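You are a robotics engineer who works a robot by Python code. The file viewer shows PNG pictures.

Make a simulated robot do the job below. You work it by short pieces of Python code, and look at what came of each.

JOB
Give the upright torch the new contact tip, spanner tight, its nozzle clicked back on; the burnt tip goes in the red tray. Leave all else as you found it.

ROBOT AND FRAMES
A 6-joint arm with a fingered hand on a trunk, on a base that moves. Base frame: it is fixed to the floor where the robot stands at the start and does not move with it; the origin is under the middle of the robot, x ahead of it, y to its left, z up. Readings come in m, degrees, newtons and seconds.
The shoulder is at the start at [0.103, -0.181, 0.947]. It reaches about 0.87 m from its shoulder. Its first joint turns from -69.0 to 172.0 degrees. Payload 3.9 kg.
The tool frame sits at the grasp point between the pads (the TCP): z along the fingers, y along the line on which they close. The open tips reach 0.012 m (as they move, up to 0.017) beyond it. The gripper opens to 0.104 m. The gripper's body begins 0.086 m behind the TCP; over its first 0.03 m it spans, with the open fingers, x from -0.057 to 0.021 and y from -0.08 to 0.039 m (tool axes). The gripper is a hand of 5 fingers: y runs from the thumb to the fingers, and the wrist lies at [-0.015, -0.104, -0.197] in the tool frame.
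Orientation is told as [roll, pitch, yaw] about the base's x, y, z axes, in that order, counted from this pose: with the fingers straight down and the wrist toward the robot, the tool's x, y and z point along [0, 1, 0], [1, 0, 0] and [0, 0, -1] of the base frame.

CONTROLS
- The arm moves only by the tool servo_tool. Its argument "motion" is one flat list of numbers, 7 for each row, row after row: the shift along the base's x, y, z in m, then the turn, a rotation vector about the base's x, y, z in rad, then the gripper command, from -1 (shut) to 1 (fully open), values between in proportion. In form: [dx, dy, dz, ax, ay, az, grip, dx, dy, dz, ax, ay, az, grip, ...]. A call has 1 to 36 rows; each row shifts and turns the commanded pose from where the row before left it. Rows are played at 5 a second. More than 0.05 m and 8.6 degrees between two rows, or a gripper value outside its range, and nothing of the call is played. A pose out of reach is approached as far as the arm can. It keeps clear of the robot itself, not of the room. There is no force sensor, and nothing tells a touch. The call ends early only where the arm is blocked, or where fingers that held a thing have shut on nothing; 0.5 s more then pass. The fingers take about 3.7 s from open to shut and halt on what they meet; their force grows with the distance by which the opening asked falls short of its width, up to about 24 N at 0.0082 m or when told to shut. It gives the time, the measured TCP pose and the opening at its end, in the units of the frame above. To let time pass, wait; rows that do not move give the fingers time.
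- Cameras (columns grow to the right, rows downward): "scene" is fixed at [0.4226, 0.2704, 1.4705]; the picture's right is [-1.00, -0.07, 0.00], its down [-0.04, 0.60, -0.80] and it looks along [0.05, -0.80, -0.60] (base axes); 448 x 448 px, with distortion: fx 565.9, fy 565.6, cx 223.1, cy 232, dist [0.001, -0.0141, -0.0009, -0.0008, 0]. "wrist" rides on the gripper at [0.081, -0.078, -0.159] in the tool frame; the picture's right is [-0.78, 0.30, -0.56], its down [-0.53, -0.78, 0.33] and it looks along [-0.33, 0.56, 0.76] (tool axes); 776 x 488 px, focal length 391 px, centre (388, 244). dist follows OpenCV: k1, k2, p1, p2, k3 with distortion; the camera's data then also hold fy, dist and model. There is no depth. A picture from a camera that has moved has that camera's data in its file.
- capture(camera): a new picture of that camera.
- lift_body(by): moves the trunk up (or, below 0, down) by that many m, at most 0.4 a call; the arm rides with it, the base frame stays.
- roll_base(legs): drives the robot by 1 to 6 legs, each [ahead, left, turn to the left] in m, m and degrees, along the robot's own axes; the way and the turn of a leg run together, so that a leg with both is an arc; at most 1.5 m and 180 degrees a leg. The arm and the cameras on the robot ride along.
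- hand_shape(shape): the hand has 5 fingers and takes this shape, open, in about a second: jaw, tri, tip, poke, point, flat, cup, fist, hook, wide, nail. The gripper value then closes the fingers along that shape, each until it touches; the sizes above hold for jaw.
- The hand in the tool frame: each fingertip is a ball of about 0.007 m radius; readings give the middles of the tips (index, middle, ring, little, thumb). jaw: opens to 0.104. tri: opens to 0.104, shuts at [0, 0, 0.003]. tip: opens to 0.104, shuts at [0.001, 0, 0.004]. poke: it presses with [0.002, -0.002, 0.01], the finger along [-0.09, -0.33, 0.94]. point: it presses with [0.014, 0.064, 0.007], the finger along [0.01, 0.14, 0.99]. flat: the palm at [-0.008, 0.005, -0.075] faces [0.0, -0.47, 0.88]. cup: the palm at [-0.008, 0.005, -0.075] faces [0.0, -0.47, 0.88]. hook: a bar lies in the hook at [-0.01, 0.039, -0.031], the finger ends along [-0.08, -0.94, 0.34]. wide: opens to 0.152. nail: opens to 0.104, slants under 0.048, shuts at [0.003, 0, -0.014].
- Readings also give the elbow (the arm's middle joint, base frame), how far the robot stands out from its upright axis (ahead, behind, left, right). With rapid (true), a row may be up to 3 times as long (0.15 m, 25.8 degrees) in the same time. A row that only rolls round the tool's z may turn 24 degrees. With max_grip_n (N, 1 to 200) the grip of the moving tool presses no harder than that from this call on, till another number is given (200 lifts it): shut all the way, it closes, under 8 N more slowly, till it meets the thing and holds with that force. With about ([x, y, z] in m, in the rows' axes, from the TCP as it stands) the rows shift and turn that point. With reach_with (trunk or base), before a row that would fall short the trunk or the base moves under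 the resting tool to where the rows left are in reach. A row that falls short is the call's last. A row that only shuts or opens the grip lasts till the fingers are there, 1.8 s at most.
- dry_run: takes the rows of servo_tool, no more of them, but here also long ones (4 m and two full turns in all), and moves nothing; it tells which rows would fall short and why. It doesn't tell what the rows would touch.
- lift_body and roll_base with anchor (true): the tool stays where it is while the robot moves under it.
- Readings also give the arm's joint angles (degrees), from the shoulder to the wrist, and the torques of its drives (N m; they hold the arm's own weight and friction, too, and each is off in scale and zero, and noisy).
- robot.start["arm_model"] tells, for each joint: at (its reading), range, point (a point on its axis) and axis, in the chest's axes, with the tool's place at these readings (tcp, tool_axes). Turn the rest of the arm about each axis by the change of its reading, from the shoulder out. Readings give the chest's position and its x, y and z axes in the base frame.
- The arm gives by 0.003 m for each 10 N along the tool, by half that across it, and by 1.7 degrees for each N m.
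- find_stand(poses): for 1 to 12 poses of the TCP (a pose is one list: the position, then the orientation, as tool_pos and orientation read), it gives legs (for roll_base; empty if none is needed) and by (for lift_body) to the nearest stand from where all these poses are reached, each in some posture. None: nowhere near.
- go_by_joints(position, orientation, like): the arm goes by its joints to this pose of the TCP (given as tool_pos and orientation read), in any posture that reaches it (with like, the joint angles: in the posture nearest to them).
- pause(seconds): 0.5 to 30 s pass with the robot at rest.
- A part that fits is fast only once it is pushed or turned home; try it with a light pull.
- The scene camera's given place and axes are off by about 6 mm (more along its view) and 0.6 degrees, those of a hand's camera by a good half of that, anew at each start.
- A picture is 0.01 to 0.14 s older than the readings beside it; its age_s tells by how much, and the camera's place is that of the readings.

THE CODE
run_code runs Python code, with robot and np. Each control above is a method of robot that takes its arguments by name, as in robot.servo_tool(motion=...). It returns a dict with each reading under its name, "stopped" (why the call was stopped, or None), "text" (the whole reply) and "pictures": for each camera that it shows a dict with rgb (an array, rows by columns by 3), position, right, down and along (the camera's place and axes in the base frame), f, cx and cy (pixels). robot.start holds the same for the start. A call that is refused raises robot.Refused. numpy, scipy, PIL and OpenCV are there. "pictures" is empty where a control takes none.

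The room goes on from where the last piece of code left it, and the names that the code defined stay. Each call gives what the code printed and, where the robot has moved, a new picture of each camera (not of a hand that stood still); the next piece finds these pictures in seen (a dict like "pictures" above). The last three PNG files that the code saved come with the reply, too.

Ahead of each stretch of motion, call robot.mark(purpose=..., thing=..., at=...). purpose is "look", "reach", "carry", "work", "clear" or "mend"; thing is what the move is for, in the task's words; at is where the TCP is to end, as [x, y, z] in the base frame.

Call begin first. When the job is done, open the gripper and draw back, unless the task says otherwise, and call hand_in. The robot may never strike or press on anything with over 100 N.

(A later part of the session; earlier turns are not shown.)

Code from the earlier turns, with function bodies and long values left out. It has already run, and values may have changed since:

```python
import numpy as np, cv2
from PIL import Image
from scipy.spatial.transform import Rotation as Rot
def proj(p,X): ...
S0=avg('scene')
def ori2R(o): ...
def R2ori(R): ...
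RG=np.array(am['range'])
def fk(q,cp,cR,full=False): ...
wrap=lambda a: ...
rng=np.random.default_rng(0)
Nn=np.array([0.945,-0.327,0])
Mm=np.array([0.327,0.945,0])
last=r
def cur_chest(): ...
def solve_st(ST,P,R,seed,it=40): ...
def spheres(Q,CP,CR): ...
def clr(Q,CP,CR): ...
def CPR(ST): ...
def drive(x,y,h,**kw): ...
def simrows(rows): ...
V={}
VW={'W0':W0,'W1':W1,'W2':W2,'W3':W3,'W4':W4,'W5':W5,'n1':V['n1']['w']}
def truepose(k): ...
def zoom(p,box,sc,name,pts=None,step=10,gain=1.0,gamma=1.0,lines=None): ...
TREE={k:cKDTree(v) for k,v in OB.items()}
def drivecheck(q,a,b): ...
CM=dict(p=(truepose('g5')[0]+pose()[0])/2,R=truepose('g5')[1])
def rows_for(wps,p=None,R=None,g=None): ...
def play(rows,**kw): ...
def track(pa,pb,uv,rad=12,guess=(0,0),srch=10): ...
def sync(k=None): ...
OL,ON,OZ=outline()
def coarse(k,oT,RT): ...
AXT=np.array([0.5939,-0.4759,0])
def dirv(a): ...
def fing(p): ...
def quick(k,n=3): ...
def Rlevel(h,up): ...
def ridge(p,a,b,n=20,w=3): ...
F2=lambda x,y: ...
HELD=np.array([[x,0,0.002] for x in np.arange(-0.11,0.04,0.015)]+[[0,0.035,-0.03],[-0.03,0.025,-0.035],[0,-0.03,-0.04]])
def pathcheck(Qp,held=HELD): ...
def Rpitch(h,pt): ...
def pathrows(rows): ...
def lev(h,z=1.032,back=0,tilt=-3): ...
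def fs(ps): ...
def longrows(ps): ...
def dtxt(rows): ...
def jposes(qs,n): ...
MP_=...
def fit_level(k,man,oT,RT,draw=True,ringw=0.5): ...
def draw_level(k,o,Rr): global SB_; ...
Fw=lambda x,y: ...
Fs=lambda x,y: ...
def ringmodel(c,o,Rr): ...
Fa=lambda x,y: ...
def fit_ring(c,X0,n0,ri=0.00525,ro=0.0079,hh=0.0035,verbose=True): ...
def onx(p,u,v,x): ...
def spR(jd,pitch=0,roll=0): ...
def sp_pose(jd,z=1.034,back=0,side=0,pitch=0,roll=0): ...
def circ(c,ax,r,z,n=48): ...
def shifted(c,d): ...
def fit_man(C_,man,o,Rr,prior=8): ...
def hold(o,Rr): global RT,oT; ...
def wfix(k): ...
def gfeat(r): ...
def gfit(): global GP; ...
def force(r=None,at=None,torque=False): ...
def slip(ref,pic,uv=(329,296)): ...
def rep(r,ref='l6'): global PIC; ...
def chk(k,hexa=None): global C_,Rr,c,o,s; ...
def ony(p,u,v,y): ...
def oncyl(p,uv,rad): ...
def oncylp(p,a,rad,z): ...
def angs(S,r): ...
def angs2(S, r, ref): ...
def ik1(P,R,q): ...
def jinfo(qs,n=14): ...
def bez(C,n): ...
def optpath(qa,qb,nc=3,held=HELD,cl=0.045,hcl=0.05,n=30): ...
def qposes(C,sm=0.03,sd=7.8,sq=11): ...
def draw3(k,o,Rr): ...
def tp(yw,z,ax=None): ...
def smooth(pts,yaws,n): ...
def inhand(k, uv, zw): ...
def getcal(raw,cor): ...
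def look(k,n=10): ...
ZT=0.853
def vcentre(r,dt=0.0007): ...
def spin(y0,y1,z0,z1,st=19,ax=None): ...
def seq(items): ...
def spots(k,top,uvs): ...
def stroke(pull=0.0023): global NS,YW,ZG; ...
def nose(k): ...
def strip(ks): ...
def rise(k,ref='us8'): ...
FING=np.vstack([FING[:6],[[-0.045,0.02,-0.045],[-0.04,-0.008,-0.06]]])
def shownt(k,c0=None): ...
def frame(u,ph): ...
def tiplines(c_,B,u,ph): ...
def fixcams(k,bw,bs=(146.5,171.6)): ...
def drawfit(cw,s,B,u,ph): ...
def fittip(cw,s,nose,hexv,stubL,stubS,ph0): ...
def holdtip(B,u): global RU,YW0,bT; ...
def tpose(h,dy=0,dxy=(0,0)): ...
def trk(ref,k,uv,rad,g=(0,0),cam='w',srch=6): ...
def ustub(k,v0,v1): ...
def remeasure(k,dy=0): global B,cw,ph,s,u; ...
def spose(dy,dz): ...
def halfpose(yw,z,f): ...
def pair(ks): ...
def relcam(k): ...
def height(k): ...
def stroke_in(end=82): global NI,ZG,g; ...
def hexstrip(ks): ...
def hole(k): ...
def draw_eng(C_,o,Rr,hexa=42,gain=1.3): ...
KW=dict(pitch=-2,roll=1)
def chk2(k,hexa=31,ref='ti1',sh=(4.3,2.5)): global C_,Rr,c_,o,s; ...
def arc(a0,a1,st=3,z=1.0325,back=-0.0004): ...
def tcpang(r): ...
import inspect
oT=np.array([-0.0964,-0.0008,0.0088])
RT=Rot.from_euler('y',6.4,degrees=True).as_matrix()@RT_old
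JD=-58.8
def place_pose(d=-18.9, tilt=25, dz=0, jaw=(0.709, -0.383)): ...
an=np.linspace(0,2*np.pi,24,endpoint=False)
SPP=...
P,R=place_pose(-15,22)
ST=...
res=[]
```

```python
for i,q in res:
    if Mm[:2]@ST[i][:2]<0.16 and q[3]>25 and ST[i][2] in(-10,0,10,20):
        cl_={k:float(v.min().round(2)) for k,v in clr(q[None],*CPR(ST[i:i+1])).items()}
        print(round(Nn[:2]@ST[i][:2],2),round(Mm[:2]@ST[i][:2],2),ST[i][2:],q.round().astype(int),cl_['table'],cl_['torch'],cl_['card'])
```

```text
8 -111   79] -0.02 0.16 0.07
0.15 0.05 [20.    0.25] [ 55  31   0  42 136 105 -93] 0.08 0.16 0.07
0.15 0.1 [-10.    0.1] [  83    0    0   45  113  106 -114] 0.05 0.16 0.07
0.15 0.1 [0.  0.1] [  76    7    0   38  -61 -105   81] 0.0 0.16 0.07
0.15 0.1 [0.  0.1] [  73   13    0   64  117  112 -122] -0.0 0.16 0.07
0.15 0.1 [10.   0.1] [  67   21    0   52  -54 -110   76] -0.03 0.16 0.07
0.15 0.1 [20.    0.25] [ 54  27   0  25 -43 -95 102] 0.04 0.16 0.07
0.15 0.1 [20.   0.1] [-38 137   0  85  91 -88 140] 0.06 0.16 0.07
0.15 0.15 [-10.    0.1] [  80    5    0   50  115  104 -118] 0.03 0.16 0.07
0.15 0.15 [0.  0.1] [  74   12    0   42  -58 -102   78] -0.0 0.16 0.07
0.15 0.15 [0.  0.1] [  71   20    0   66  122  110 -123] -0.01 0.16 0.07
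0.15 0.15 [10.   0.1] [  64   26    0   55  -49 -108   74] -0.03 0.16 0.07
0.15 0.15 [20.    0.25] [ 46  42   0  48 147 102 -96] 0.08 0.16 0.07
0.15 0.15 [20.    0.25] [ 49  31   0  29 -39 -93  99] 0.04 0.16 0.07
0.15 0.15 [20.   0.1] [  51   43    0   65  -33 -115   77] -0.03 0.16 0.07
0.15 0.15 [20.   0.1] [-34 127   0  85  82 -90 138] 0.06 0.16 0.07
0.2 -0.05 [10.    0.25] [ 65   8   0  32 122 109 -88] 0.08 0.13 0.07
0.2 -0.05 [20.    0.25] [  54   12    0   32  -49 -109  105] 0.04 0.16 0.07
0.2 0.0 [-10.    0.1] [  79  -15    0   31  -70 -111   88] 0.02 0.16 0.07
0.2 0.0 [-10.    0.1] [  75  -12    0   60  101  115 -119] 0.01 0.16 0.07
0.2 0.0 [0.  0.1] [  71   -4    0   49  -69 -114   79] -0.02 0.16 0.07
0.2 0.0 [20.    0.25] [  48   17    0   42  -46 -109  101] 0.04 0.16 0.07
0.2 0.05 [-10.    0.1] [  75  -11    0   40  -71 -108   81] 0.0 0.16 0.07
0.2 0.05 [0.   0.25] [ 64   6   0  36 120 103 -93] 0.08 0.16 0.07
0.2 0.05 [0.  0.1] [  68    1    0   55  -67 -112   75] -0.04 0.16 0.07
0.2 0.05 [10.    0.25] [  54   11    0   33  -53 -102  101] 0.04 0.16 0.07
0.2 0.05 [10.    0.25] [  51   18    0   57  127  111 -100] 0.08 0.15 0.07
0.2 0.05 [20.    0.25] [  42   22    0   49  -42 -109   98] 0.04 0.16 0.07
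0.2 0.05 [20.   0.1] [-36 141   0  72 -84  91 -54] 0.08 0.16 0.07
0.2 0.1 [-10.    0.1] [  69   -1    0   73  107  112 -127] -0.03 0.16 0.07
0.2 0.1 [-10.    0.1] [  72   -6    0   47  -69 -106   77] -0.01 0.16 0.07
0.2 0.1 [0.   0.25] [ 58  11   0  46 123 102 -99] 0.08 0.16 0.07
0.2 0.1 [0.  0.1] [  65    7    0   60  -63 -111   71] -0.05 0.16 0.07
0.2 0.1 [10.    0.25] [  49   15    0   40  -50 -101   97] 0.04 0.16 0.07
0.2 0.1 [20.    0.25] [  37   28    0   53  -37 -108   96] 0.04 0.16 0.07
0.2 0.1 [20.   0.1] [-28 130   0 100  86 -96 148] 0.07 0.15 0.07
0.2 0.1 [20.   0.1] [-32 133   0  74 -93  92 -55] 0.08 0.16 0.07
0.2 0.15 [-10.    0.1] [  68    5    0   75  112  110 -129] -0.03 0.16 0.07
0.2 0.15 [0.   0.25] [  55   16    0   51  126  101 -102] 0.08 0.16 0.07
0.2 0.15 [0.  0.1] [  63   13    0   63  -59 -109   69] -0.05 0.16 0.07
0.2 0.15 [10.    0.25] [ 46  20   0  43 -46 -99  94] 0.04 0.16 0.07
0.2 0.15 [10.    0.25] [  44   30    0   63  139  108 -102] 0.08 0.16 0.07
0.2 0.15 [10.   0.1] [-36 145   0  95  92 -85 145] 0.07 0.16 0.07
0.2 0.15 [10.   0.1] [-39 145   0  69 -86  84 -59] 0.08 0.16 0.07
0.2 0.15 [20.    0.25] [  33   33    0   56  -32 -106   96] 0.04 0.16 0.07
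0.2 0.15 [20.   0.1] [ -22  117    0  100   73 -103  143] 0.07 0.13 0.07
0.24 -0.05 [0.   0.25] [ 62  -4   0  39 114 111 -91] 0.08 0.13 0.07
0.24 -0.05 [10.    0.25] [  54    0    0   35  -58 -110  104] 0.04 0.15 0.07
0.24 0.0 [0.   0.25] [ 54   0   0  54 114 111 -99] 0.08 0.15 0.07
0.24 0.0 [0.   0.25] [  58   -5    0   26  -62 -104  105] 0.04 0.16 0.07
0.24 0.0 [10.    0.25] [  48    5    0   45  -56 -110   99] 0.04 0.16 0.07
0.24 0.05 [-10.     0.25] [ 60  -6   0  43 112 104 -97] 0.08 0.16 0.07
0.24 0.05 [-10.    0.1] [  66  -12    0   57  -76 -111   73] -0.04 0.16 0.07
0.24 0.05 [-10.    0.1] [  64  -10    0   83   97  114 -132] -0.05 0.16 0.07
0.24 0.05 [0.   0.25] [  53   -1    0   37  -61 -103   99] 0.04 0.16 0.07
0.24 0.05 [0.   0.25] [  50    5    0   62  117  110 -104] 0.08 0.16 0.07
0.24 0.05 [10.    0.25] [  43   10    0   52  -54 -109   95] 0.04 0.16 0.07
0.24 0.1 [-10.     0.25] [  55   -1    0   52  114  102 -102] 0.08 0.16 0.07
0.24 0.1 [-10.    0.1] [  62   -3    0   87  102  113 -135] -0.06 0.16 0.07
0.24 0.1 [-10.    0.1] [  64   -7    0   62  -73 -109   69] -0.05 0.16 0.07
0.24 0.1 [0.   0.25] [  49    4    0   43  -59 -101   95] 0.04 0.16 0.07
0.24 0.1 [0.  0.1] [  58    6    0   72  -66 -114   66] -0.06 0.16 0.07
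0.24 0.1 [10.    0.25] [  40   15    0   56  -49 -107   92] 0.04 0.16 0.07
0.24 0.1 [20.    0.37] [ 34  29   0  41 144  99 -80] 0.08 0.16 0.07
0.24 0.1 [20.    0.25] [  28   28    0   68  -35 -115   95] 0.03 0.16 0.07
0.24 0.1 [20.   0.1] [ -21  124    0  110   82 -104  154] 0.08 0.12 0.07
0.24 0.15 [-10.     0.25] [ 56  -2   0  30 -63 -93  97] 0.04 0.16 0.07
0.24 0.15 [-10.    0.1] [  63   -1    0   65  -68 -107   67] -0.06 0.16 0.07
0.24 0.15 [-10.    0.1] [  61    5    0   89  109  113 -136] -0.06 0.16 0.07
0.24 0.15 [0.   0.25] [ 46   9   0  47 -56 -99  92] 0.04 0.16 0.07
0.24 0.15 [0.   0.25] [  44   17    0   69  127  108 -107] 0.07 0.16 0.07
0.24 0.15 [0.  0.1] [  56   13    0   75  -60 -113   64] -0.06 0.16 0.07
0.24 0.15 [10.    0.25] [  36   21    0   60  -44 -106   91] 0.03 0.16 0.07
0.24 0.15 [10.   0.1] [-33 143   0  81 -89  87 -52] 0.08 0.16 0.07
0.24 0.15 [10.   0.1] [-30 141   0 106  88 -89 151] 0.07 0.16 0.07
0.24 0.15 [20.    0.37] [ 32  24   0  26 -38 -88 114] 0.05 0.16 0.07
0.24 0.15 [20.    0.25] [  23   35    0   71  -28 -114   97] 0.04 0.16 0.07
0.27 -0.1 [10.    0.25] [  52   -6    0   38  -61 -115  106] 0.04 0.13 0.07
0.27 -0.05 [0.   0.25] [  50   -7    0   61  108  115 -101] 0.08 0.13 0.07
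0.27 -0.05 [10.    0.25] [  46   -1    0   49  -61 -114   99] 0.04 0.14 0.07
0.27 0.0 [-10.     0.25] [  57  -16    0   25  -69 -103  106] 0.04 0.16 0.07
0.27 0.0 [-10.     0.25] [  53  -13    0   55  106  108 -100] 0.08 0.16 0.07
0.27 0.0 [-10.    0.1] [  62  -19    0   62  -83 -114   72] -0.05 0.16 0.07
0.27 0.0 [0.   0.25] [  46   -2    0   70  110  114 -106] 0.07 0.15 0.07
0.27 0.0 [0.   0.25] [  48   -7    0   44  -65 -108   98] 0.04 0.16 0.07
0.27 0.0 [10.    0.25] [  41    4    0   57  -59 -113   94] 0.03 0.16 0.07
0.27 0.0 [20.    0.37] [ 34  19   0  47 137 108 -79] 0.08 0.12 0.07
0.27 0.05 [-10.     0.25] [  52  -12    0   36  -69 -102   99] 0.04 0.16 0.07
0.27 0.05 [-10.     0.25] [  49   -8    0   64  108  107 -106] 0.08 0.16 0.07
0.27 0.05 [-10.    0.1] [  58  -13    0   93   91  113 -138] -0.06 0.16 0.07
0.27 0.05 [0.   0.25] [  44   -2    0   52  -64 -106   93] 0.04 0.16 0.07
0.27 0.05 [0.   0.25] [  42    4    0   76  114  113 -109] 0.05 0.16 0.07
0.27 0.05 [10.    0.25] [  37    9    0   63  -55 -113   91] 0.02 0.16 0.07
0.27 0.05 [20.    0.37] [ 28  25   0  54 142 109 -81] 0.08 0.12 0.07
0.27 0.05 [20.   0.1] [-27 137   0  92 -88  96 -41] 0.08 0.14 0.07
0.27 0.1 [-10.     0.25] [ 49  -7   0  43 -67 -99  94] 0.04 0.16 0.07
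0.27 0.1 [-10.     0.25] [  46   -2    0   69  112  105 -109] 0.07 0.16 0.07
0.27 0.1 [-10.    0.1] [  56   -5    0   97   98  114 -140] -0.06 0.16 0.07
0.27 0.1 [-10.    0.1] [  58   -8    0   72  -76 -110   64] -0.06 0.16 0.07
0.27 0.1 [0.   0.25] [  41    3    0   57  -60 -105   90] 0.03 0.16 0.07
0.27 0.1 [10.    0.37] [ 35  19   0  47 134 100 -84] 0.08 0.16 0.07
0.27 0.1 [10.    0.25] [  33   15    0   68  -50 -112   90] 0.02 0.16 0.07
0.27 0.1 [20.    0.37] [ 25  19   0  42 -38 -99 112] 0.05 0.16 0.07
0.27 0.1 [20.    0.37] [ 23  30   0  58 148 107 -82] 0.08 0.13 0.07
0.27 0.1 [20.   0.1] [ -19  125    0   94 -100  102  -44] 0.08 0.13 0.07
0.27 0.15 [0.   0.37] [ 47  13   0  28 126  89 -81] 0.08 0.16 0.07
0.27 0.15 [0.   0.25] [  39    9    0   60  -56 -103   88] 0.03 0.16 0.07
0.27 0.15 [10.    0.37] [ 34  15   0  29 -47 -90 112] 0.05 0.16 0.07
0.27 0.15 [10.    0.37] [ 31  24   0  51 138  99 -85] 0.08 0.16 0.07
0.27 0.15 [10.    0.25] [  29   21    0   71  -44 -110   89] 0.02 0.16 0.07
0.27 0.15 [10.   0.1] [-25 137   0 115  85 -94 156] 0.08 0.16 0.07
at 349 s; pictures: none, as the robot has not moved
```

```python
NZ=np.array([0.601,-0.600,0])
ST=np.array([[*(n*Nn+m*Mm)[:2],h,dz] for n in(0.15,0.2,0.24,0.275) for m in np.arange(-0.1,0.21,0.05) for h in range(-10,31,10) for dz in(0.37,0.33,0.29,0.25)])
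P,R=place_pose(-14,22)
Q,ok,_=solve_st(ST,P,R,[35,19,0,47,134,100,-84],50);Q2,ok2,_=solve_st(ST,P+[0,0.01,0.04],R,Q,20)
ok&=ok2&(Q[:,3]>20);ST1=ST[ok];QS=Q[ok];print(len(ST1))
out={}
for y in range(-120,91,15):
    for seed in([30,10,0,70,35,-90,-40],[60,60,0,90,90,-90,0],[30,10,0,70,-145,90,140],[35,19,0,47,134,100,-84],[30,10,0,70,-45,-100,100],[91,120,0,130,132,-99,34]):
        Qa,oka,_=solve_st(ST1,AXT+[0,0,1.025],ori2R([0,0,y]),seed,40)
        Qb,okb,_=solve_st(ST1,AXT+[0,0,1.115],ori2R([0,0,y]),Qa,12)
        for dy in(-15,-40,10):
            Qc,okc,_=solve_st(ST1,NZ+[0,0,1.0],ori2R([0,0,y+dy]),Qb,15)
            Qd,okd,_=solve_st(ST1,NZ+[0,0,0.89],ori2R([0,0,y+dy]),Qc,15)
            o_=oka&okb&okc&okd
            if o_.any():
                cl_=clr(Qd[o_],*CPR(ST1[o_]));cb=clr(Qb[o_],*CPR(ST1[o_]));m_=np.min([cl_['torch'],cl_['card'],cl_['wall'],cl_['table'],cb['wall'],cb['card']],0)
                for i,mm in zip(np.where(o_)[0],m_):
                    if mm>0.025: out.setdefault(i,{}).setdefault(y,(dy,round(mm,3),Qa[i].round().astype(int).tolist()))
for i in sorted(out):
    print(round(Nn[:2]@ST1[i][:2],2),round(Mm[:2]@ST1[i][:2],2),ST1[i][2:],QS[i].round().astype(int),sorted(out[i]),out[i][max(out[i])])
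```

```text
109
0.2 0.05 [0.   0.25] [ 62   6   0  39 120 103 -95] [-120, 75] (-15, np.float64(0.065), [19, 76, 0, 75, -69, 96, 95])
0.2 0.1 [0.   0.25] [  57   11    0   48  123  102 -100] [-120] (-40, np.float64(0.033), [-17, 125, 0, 118, 92, -86, 156])
0.2 0.2 [-10.     0.25] [ 67   9   0  28 121  88 -96] [30, 45] (-40, np.float64(0.054), [33, 72, 0, 81, 101, -94, -56])
0.24 -0.05 [0.   0.25] [ 61  -5   0  42 113 111 -92] [75] (10, np.float64(0.054), [15, 76, 0, 96, -69, 85, 112])
0.24 0.0 [0.   0.29] [ 60   0   0  30 118 103 -85] [90] (-15, np.float64(0.059), [12, 79, 0, 106, 117, -89, -71])
0.24 0.05 [-10.     0.25] [ 59  -6   0  46 112 103 -98] [45, 60] (-15, np.float64(0.072), [24, 73, 0, 109, 108, -87, -45])
0.24 0.05 [0.   0.29] [ 51   5   0  47 120 104 -94] [-120, 90] (-15, np.float64(0.059), [-5, 99, 0, 98, 135, -77, -90])
0.24 0.05 [0.   0.25] [  49    5    0   64  117  109 -105] [-120] (-40, np.float64(0.032), [-16, 132, 0, 129, 98, -82, 165])
0.24 0.1 [-10.     0.25] [  54   -1    0   54  114  102 -104] [60] (-15, np.float64(0.072), [20, 81, 0, 102, 115, -84, -55])
0.24 0.1 [0.   0.25] [  46   11    0   68  122  108 -107] [-120] (-40, np.float64(0.033), [-5, 107, 0, 127, 83, -105, 158])
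0.24 0.15 [-10.     0.29] [ 56   4   0  38 119  93 -95] [45, 60] (-15, np.float64(0.072), [19, 74, 0, 91, 109, -90, -65])
0.24 0.15 [-10.     0.25] [  52    4    0   58  118  100 -107] [60] (-15, np.float64(0.072), [20, 83, 0, 93, 117, -88, -64])
0.24 0.2 [-10.     0.29] [ 53   9   0  42 122  91 -98] [45, 60] (-40, np.float64(0.081), [24, 72, 0, 80, 106, -97, -72])
0.27 -0.05 [-10.     0.25] [ 60 -16   0  41 107 109 -92] [30, 45, 60, 75] (-15, np.float64(0.065), [32, 54, 0, 122, 102, -103, -38])
0.27 -0.05 [0.   0.29] [ 53  -6   0  44 113 110 -89] [90] (10, np.float64(0.049), [5, 87, 0, 118, 121, -75, -65])
0.27 0.0 [-10.     0.29] [ 59 -11   0  32 112 102 -86] [45, 60, 75] (-15, np.float64(0.065), [22, 60, 0, 115, 102, -97, -51])
0.27 0.0 [-10.     0.25] [  52  -13    0   56  105  108 -102] [60, 75] (-15, np.float64(0.065), [27, 67, 0, 117, 109, -95, -47])
0.27 0.05 [-10.     0.29] [ 50  -7   0  49 111 102 -96] [60, 75] (-15, np.float64(0.065), [18, 70, 0, 109, 109, -92, -60])
0.27 0.05 [-10.     0.25] [  48   -8    0   65  107  106 -107] [75] (-15, np.float64(0.065), [21, 78, 0, 111, 117, -89, -59])
0.27 0.1 [-10.     0.33] [ 55  -2   0  28 117  93 -84] [60, 75] (-15, np.float64(0.065), [14, 68, 0, 98, 106, -94, -71])
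0.27 0.1 [-10.     0.29] [  46   -2    0   57  114  100 -100] [75] (-15, np.float64(0.065), [15, 77, 0, 101, 115, -91, -69])
0.27 0.1 [-10.     0.25] [  45   -2    0   70  112  105 -110] [75] (-15, np.float64(0.065), [15, 88, 0, 103, 125, -86, -71])
0.27 0.15 [-10.     0.33] [ 48   3   0  40 119  92 -91] [75] (-40, np.float64(0.076), [15, 70, 0, 90, 107, -97, -79])
0.27 0.15 [-10.     0.29] [  44    4    0   61  118   99 -103] [75] (-15, np.float64(0.065), [15, 79, 0, 93, 116, -94, -78])
0.27 0.15 [-10.     0.25] [  43    4    0   73  117  103 -112] [-120, 75] (-15, np.float64(0.065), [12, 91, 0, 94, 128, -89, -80])
0.27 0.2 [-10.     0.33] [ 46   8   0  44 123  89 -94] [60] (-40, np.float64(0.081), [11, 71, 0, 60, -75, 94, 82])
0.27 0.2 [-10.     0.29] [  42    9    0   62  123   97 -105] [75] (-40, np.float64(0.076), [20, 76, 0, 82, 113, -102, -84])
0.27 0.2 [-10.     0.25] [  42   10    0   74  123  102 -113] [-120] (-40, np.float64(0.039), [-8, 108, 0, 122, 76, -98, 145])
at 349 s; pictures: none, as the robot has not moved
```

```python
W=[(*sp_pose(JD,z,b,0,**KW),None,st,8) for b,z,st in((0.008,1.0325,0.004),(0.024,1.034,0.008),(0.042,1.046,0.012),(0.058,1.07,0.015))]
rows=rows_for(W);print(simrows(np.array(rows)))
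robot.mark(purpose='carry',thing='spanner',at=W[-1][0].round(4).tolist())
r=play(rows,max_grip_n=16);rep(r,'unl1')
c_,s=look('wd9',10)
zoom(VW['wd9'],(300,230,440,370),6,'a.png',gain=1.5,gamma=0.7)
zoom(VW['wd9'],(450,370,600,488),6,'b.png',gain=1.5)
zoom(s,(120,130,220,230),8,'c.png')
```

```text
{'n': 9, 'bad': [], 'q': [-13.0, 6.0, 0.0, 94.0, -4.0, 50.0, 13.0], 'torch': 0.064, 'card': 0.295, 'block': 0.132, 'newtip': 0.188, 'noz': 0.184, 'wall': 0.322, 'table': 0.056}
stopped: None | time: 351.9 | tool_pos: [0.5369, -0.3329, 1.0699] | orientation: [176.1, -86.4, -163.8] | width: 0.0 | joint angles: [-12.2, 5.6, 0.0, 93.3, -4.4, 50.3, 13.1] | joint torques: [5.48, 2.28, -0.21, 7.39, -0.74, 0.86, -0.02]
  dev mm [ 2.2  1.1 -0.6] deg [ 0.2 -0.1 -0. ] tips [[0.0087, 0.0053, 0.0045], [-0.0077, 0.0052, 0.0043], [0.0005, -0.007, 0.0021]]
   F radial 0.6 tang 0.6 up -0.3 | torque on hand about tip 0.10 / -0.07 Nm | slip x,z mm (array([ 1.7, -3.7]), 0.83) [-1.68  0.84  0.64  0.08  0.3  -0.26]
at 352 s; pictures: scene, wrist, a.png, b.png, c.png
```

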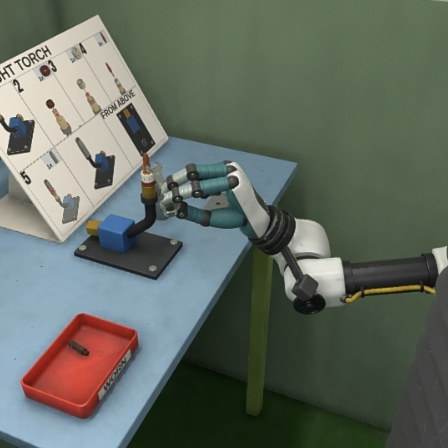

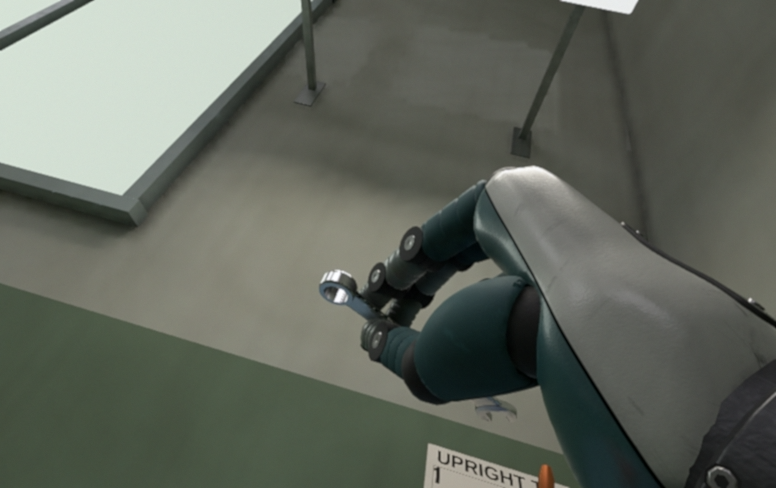

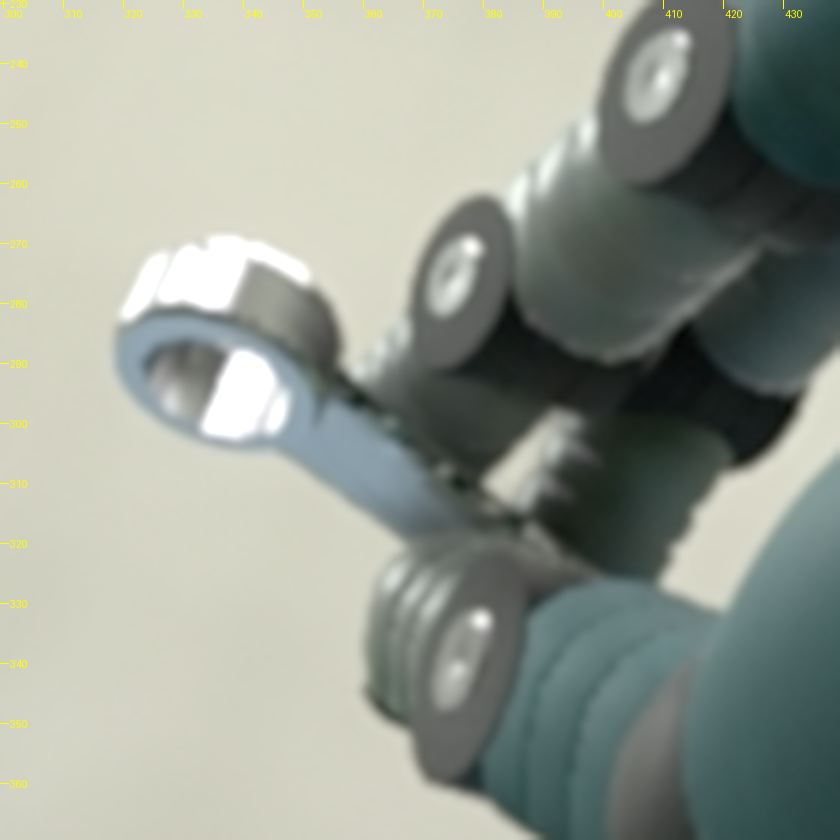

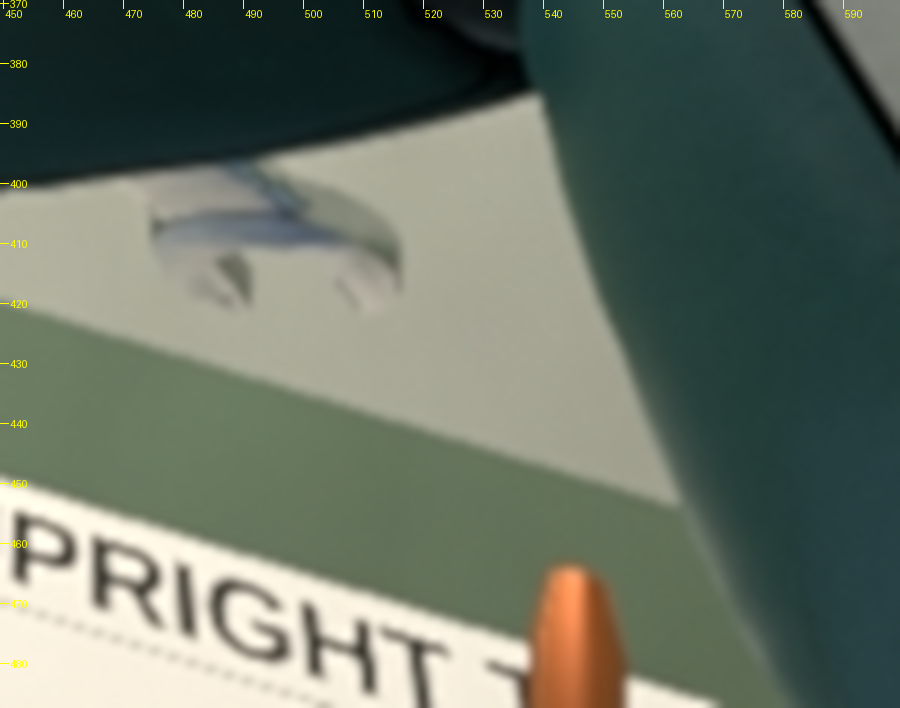

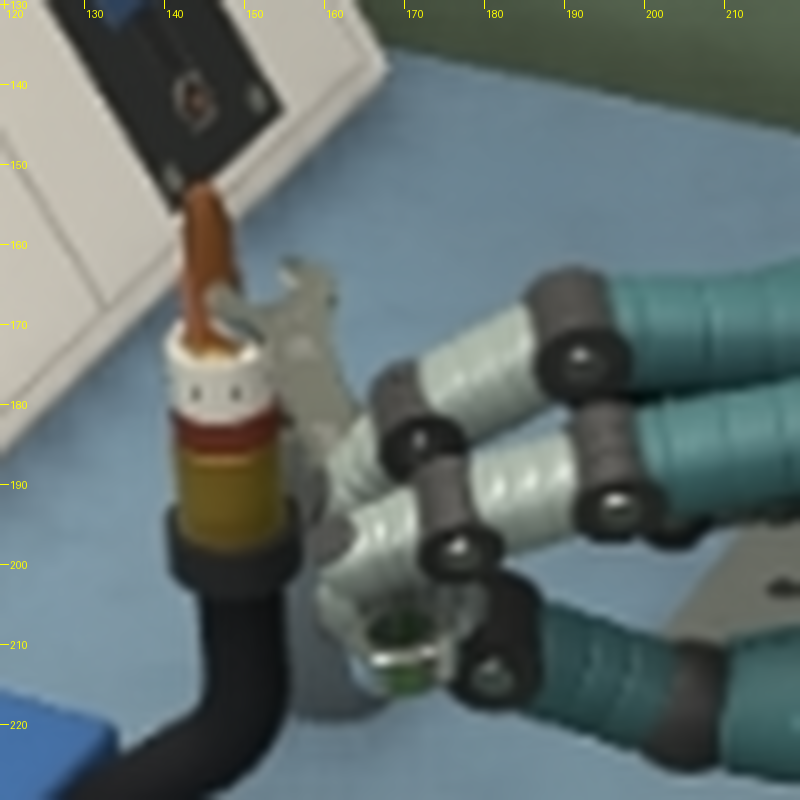

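```python
P,R=truepose('wd9');o=P+R@oT;Rr=R@RT
man=[('w','tipP_b',(512.5,421)),('w','tipM_b',(489,421)),('w','ring_b',(335,292.5)),('s','tipP_t',(155.3,162)),('s','tipM_t',(146.2,165.6)),('s','ring_t',(169.8,208.5))]
o,Rr=fit_man({'w':c_,'s':shifted(s,(-0.4,0))},man,o,Rr)
print(R.T@(o-P),(R.T@Rr).round(3),R.T@(o+Rr@MP_['ring_c']-P),P,CM['p'])
oT=R.T@(o-P);RT=R.T@Rr
for d,t in((-18.9,22),(-14,22),(-14,28)):
    P,R=place_pose(d,t);print(d,t,P.round(4),R2ori(R).round(1),'tips low',[round(float((P+R@np.array(x))[2]-0.007),4) for x in np.array(last['fingertips'])[[0,1,4]]])
    ST=np.array([[*(n*Nn+m*Mm)[:2],h,0.37] for n in(0.25,0.275) for m in(0.06,0.11) for h in(5,10,15,20)])
    Q,ok,_=solve_st(ST,P,R,[35,19,0,47,134,100,-84],50);Q2,ok2,_=solve_st(ST,P+[0,0.01,0.05],R,Q,20)
    for i in range(len(ST)):
        if ok[i]:print('  ',round(Nn[:2]@ST[i][:2],3),round(Mm[:2]@ST[i][:2],2),ST[i].round(3),Q[i].round(),ok2[i],Q2[i].round())
```

```text
jaw [ 0.5707 -0.4208  1.0677] dir -56.0 pitch,roll [-3.7  7.3] | back,side mm 58.6 11.6 res [-3.   0.2  2.4  0.5 -0.2 -0.1 -0.9 -0.1  1.7 -1.3  0.2  0.1  0.9]
[-0.09489763 -0.00269091  0.01338502] [[ 0.991 -0.124 -0.044]
 [ 0.067  0.189  0.98 ]
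 [-0.113 -0.974  0.195]] [ 0.02737962  0.00352763 -0.00140851] [ 0.53733143 -0.33099955  1.06986653] [ 0.53465529 -0.3339946   1.07046645]
-18.9 22 [ 0.7991 -0.4154  0.8628] [ -10.6  -32.7 -103.5] tips low [0.8536, 0.8562, 0.8502]
   0.275 0.06 [ 0.279 -0.033 20.     0.37 ] [ 38.  23.   0.  35. 134. 106. -77.] False [ 31.  24.   0.  57. 133. 118. -89.]
   0.275 0.11 [ 0.296  0.014 15.     0.37 ] [ 39.  22.   0.  33. 132. 101. -79.] True [ 31.  24.   0.  56. 132. 113. -91.]
   0.275 0.11 [ 0.296  0.014 20.     0.37 ] [ 31.  28.   0.  43. 139. 106. -80.] False [ 25.  30.   0.  61. 139. 117. -89.]
-14 22 [ 0.8001 -0.4125  0.8628] [-10.6 -32.7 -98.6] tips low [0.8536, 0.8562, 0.8502]
   0.25 0.06 [ 0.256 -0.025 20.     0.37 ] [ 47.  22.   0.  19. 130.  96. -74.] False [ 68.  22.   0. -14. 122.  88. -64.]
   0.25 0.11 [ 0.272  0.022 20.     0.37 ] [ 35.  27.   0.  37. 136.  99. -81.] True [ 28.  29.   0.  58. 137. 111. -91.]
   0.275 0.06 [ 0.279 -0.033 15.     0.37 ] [ 39.  17.   0.  37. 127. 103. -81.] True [ 32.  18.   0.  58. 126. 112. -93.]
   0.275 0.06 [ 0.279 -0.033 20.     0.37 ] [ 31.  22.   0.  47. 133. 107. -83.] False [ 27.  24.   0.  64. 132. 116. -92.]
   0.275 0.11 [ 0.296  0.014 10.     0.37 ] [ 40.  17.   0.  35. 126.  98. -82.] True [ 32.  17.   0.  58. 125. 108. -95.]
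   0.275 0.11 [ 0.296  0.014 15.     0.37 ] [ 32.  22.   0.  46. 132. 102. -84.] True [ 27.  24.   0.  63. 131. 112. -94.]
   0.275 0.11 [ 0.296  0.014 20.     0.37 ] [ 26.  28.   0.  52. 139. 106. -84.] False [ 22.  30.   0.  67. 139. 115. -92.]
-14 28 [ 0.8001 -0.4125  0.8624] [-11.2 -38.7 -98.1] tips low [0.8539, 0.8565, 0.8493]
   0.275 0.06 [ 0.279 -0.033 20.     0.37 ] [ 37.  20.   0.  34. 126. 105. -78.] False [ 29.  21.   0.  58. 124. 115. -91.]
   0.275 0.11 [ 0.296  0.014 15.     0.37 ] [ 38.  19.   0.  33. 124. 100. -79.] True [ 29.  21.   0.  58. 123. 110. -93.]
   0.275 0.11 [ 0.296  0.014 20.     0.37 ] [ 29.  25.   0.  44. 131. 105. -81.] True [ 23.  27.   0.  63. 130. 114. -92.]
at 352 s; pictures: none, as the robot has not moved
```

```python
q=np.array(last['joint angles'],float);a=np.array(last['robot x, y, heading']);b=np.array([0.296,0.014,14.0])
drivecheck(q,a,b)
ST=np.c_[np.linspace(a,b,25),np.full(25,0.37)];CP,CR=CPR(ST)
X=np.array([(lambda P,R:P+HELD@R.T)(*fk(q,cp,cr)) for cp,cr in zip(CP,CR)])
d={k:float(t.query(X)[0].min().round(3)) for k,t in TREE.items()};Pe=fk(q,CP[-1],CR[-1])[0];print(d,Pe)
assert d['torch']>0.025 and d['card']>0.05
robot.mark(purpose='carry',thing='spanner',at=Pe.round(3).tolist())
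r=drive(*b);sync()
c_,s=look('dr9',10);print(track(VW['wd9'],VW['dr9'],(336,288),18),track(VW['wd9'],VW['dr9'],(495,412),14))
```

```text
{'torch': np.float64(0.107), 'card': np.float64(0.295), 'block': np.float64(0.159), 'newtip': np.float64(0.239), 'noz': np.float64(0.242), 'wall': np.float64(0.333), 'table': np.float64(0.046)}
{'torch': 0.034, 'card': 0.249, 'block': 0.168, 'newtip': 0.269, 'noz': 0.204} [ 0.7877669  -0.10251586  1.07310323]
stopped: None | time: 354.1 | tool_pos: [0.7802, -0.0989, 1.0711] | orientation: [175.5, -86.4, -151.2] | width: 0.0 | joint angles: [-12.3, 5.7, 0.0, 93.4, -4.3, 50.3, 13.1] | joint torques: [5.84, 1.72, -0.11, 7.44, -0.79, 0.8, 0.0] | robot x, y, heading: [0.291, 0.0166, 13.7] | chest position: [0.259, 0.0052, 1.3475]
(array([-0.7,  0. ]), 0.94) (array([-8.7,  1.5]), 0.6)
at 354 s; pictures: scene, wrist
```

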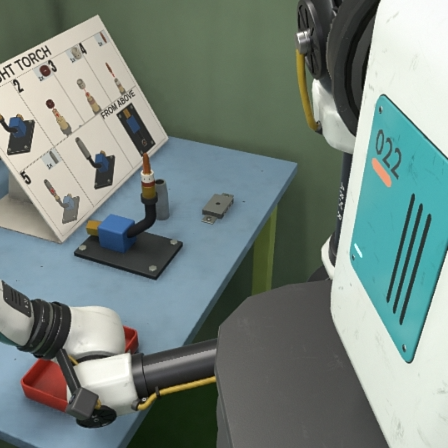

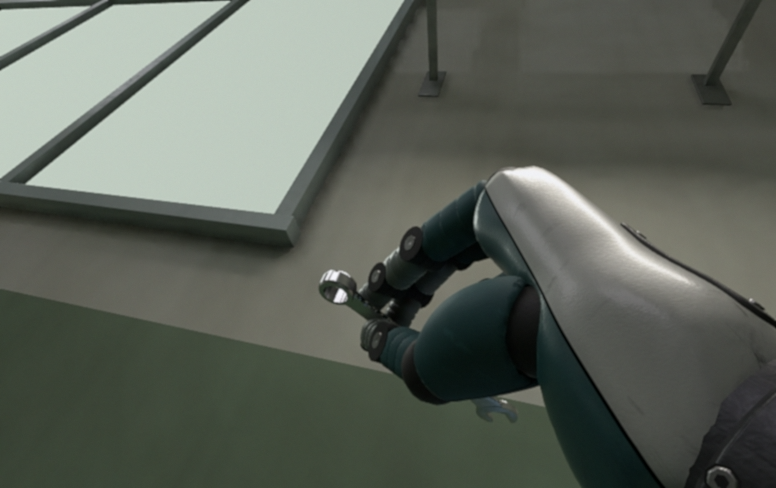

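```python
c=cur_chest();q0=np.array(last['joint angles'],float);off=fk(q0,*c)[0]-CM['p'];off0=-off;print(off)
PP,RP=place_pose(-15,22,jaw=(0.707,-0.381))
q2=ik1(PP+[0,0.004,0.03],RP,[32,22,0,46,132,102,-84]);q3=ik1(PP,RP,q2);print(PP,q2.round(),q3.round())
qa=ik1(PP+[0,0.012,0.06],RP,q2);print(qa.round())
for name,Cb in (('lin',np.array([q0,(q0+q2)/2,q2])),('opt',optpath(q0,q2,hcl=0.04))):
    ps,Qp=qposes(Cb);print(name,len(ps),pathcheck(Qp))
    S_,rad=spheres(Qp,np.tile(c[0],(len(Qp),1)),np.tile(c[1],(len(Qp),1,1)));print(' lowest',(S_[...,2]-rad).min(1).round(3))
    for (P,R),q in zip(ps[::2],Qp[::2]):print('  ',P.round(3),R2ori(R).round(),(P+R@oT).round(3),q.round())
```

```text
[-0.00204418  0.00106866  0.00081329]
[ 0.79790944 -0.41111397  0.8627625 ] [ 32.  22.   0.  53. 130. 107. -90.] [ 37.  21.   0.  39. 130. 100. -83.]
[ 30.  23.   0.  62. 129. 112. -96.]
lin 22 {'torch': 0.165, 'card': 0.086, 'block': 0.104, 'newtip': 0.353, 'noz': 0.234, 'wall': 0.542, 'table': 0.026, 'held': {'torch': 0.116, 'card': 0.07, 'block': 0.053, 'newtip': 0.301, 'noz': 0.188}, 'minz': 0.888}
 lowest [0.898 0.896 0.891 0.887 0.884 0.881 0.88  0.879 0.879 0.881 0.882 0.886 0.889 0.894 0.899 0.905 0.912 0.919 0.927 0.925 0.924 0.922]
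   [ 0.795 -0.124  1.078] [ 167.  -82. -147.] [ 0.84  -0.209  1.074] [-10.   7.   0.  91.   3.  54.   7.]
   [ 0.819 -0.175  1.086] [ 154.  -75. -145.] [ 0.848 -0.266  1.076] [-5.  8.  0. 87. 17. 59. -3.]
   [ 0.839 -0.23   1.085] [ 142.  -70. -146.] [ 0.849 -0.324  1.066] [ -1.  10.   0.  83.  30.  65. -13.]
   [ 0.852 -0.287  1.075] [ 128.  -66. -145.] [ 0.842 -0.377  1.046] [  4.  12.   0.  79.  44.  71. -24.]
   [ 0.859 -0.338  1.057] [ 111.  -64. -144.] [ 0.827 -0.42   1.018] [  8.  13.   0.  75.  57.  76. -34.]
   [ 0.858 -0.38   1.033] [  93.  -63. -139.] [ 0.808 -0.447  0.987] [ 12.  15.   0.  71.  69.  81. -43.]
   [ 0.852 -0.412  1.003] [  71.  -61. -131.] [ 0.785 -0.461  0.956] [ 16.  16.   0.  67.  81.  86. -52.]
   [ 0.842 -0.432  0.972] [  49.  -59. -122.] [ 0.762 -0.461  0.928] [ 20.  18.   0.  64.  93.  91. -61.]
   [ 0.83  -0.438  0.944] [  28.  -54. -113.] [ 0.742 -0.449  0.908] [ 23.  19.   0.  61. 104.  96. -69.]
   [ 0.817 -0.434  0.919] [  10.  -47. -106.] [ 0.724 -0.428  0.896] [ 27.  20.   0.  57. 114. 100. -78.]
   [ 0.804 -0.418  0.899] [  -5.  -38. -101.] [ 0.71  -0.401  0.893] [ 30.  21.   0.  54. 125. 105. -86.]
opt 19 {'torch': 0.168, 'card': 0.091, 'block': 0.105, 'newtip': 0.355, 'noz': 0.237, 'wall': 0.534, 'table': 0.045, 'held': {'torch': 0.125, 'card': 0.092, 'block': 0.104, 'newtip': 0.323, 'noz': 0.226}, 'minz': 0.888}
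 lowest [0.907 0.905 0.902 0.899 0.898 0.898 0.899 0.902 0.905 0.908 0.912 0.917 0.921 0.926 0.929 0.928 0.927 0.925 0.922]
   [ 0.785 -0.127  1.064] [ 119.  -87. -102.] [ 0.826 -0.213  1.057] [-14.   6.   0.  97.   5.  46.   4.]
   [ 0.792 -0.174  1.047] [ 77. -81. -73.] [ 0.812 -0.266  1.029] [-16.   6.   0. 102.  26.  42. -15.]
   [ 0.798 -0.212  1.028] [ 67. -75. -75.] [ 0.795 -0.304  1.001] [-16.   6.   0. 104.  48.  44. -35.]
   [ 0.803 -0.249  1.007] [ 56. -69. -80.] [ 0.777 -0.334  0.974] [-13.   6.   0. 105.  67.  52. -53.]
   [ 0.807 -0.281  0.985] [ 45. -63. -82.] [ 0.759 -0.355  0.947] [ -8.   7.   0. 102.  81.  62. -66.]
   [ 0.808 -0.309  0.96 ] [ 33. -57. -85.] [ 0.741 -0.367  0.923] [ -3.   8.   0.  98.  92.  73. -76.]
   [ 0.807 -0.334  0.938] [ 22. -51. -88.] [ 0.726 -0.373  0.906] [  4.  10.   0.  92. 101.  85. -83.]
   [ 0.806 -0.359  0.919] [ 11. -46. -92.] [ 0.715 -0.376  0.896] [ 13.  14.   0.  82. 109.  96. -87.]
   [ 0.805 -0.384  0.906] [  0. -40. -96.] [ 0.71  -0.38   0.894] [ 22.  18.   0.  68. 119. 104. -89.]
   [ 0.798 -0.407  0.893] [ -11.  -33. -100.] [ 0.704 -0.387  0.895] [ 32.  22.   0.  53. 130. 107. -90.]
at 354 s; pictures: none, as the robot has not moved
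```

```python
u=np.linspace(0,1,len(ps)+1)[1:];bump=0.035*np.sin(np.pi*u**0.6)
ps2=[(P+[0,0,b],R) for (P,R),b in zip(ps,bump)];rows=longrows(ps2);Qp=pathrows(rows)
S_,rad=spheres(Qp,np.tile(c[0],(len(Qp),1)),np.tile(c[1],(len(Qp),1,1)));print(' lowest',(S_[...,2]-rad).min(1).round(3));sr=simrows(rows);print(sr,pathcheck(Qp));t=dtxt(rows);print(t)
assert not sr['bad']
robot.mark(purpose='carry',thing='spanner',at=PP.round(4).tolist())
if 'fall short' not in t or 'no row' in t.lower():
    r=play(rows);c_,s=look('pl1',10)
    zoom(c_,(280,230,600,488),3,'a.png');zoom(s,(0,220,140,340),6,'b.png')
```

```text
lowest [0.925 0.93  0.932 0.932 0.932 0.933 0.934 0.935 0.936 0.938 0.939 0.941 0.942 0.944 0.943 0.938 0.934 0.929 0.922]
{'n': 19, 'bad': [], 'q': [32.0, 22.0, 0.0, 53.0, 130.0, 107.0, -90.0], 'torch': 0.168, 'card': 0.091, 'block': 0.105, 'newtip': 0.355, 'noz': 0.237, 'wall': 0.521, 'table': 0.072} {'torch': 0.168, 'card': 0.091, 'block': 0.105, 'newtip': 0.355, 'noz': 0.237, 'wall': 0.521, 'table': 0.072, 'held': {'torch': 0.125, 'card': 0.092, 'block': 0.104, 'newtip': 0.323, 'noz': 0.226}, 'minz': 0.888}
every row is in reach
stopped: None | time: 359.0 | tool_pos: [0.8018, -0.4064, 0.8932] | orientation: [-10.4, -32.7, -99.6] | width: 0.0 | joint angles: [31.8, 22.1, 0.0, 53.3, 130.1, 107.1, -89.8] | joint torques: [14.59, 7.69, -0.08, 6.25, -0.8, 0.26, -0.08]
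  dev mm [3.8 0.8 0.5] deg [-0.  -0.1  0.1] tips [[0.0087, 0.0053, 0.0045], [-0.0069, 0.0046, 0.0022], [0.0006, -0.0077, 0.0016]]
at 359 s; pictures: scene, wrist, a.png, b.png
```

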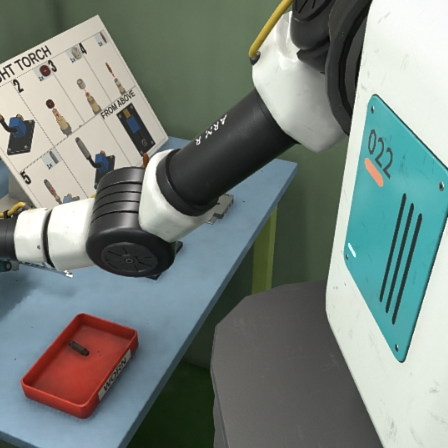

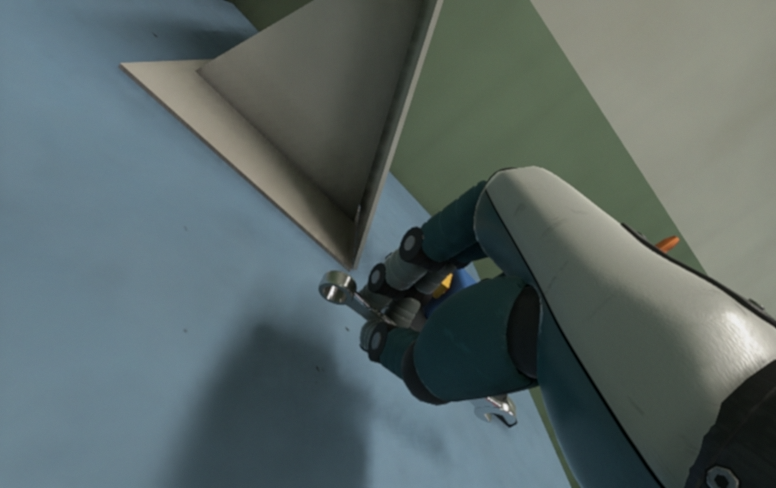

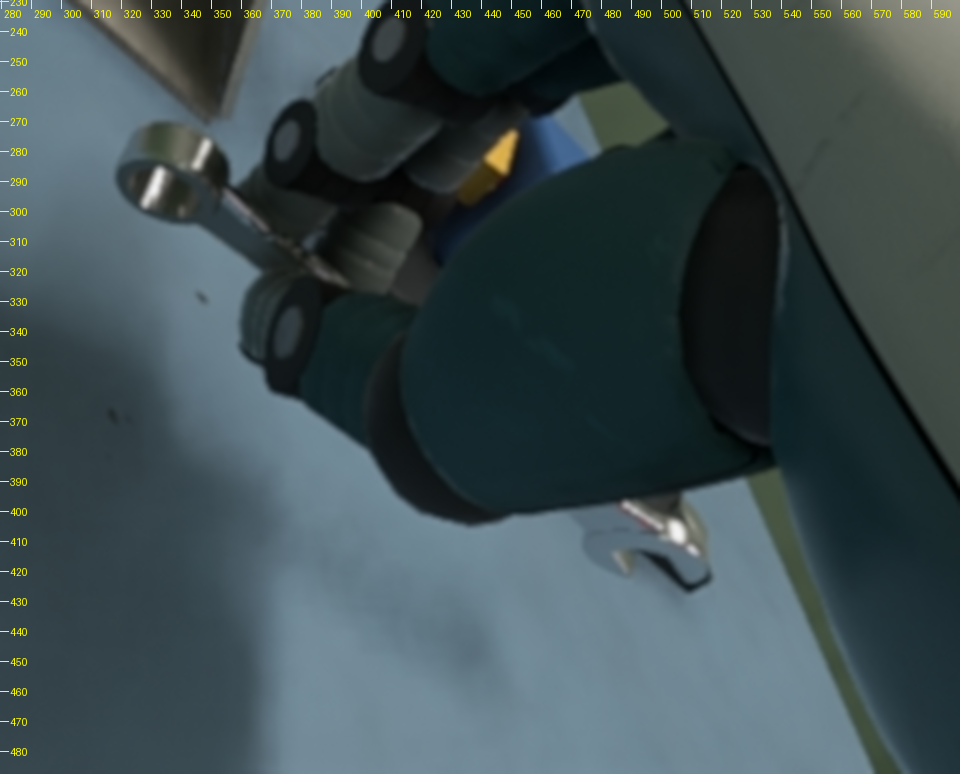

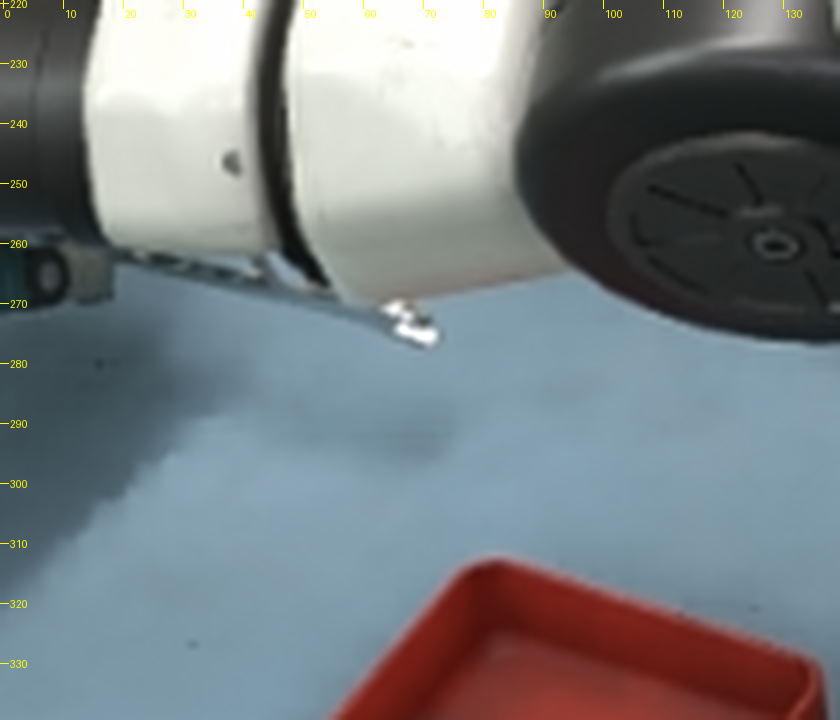

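```python
P,R=truepose('pl1');o=P+R@oT;Rr=R@RT;print(P,Rot.from_matrix(Rr).as_euler('ZYX',degrees=True))
X=o+SPP@Rr.T
zoom(s,(35,252,85,292),18,'a.png',proj(s,X[::3]),step=5)
zoom(c_,(465,385,525,435),15,'b.png',proj(c_,X[::2]),step=5,gain=1.3)
zoom(c_,(310,262,370,322),14,'c.png',proj(c_,X),step=5,gain=1.6)
```

```text
[ 0.80367885 -0.40497607  0.89204344] [-14.9498403    1.16958134  67.99527802]
at 359 s; pictures: a.png, b.png, c.png
```

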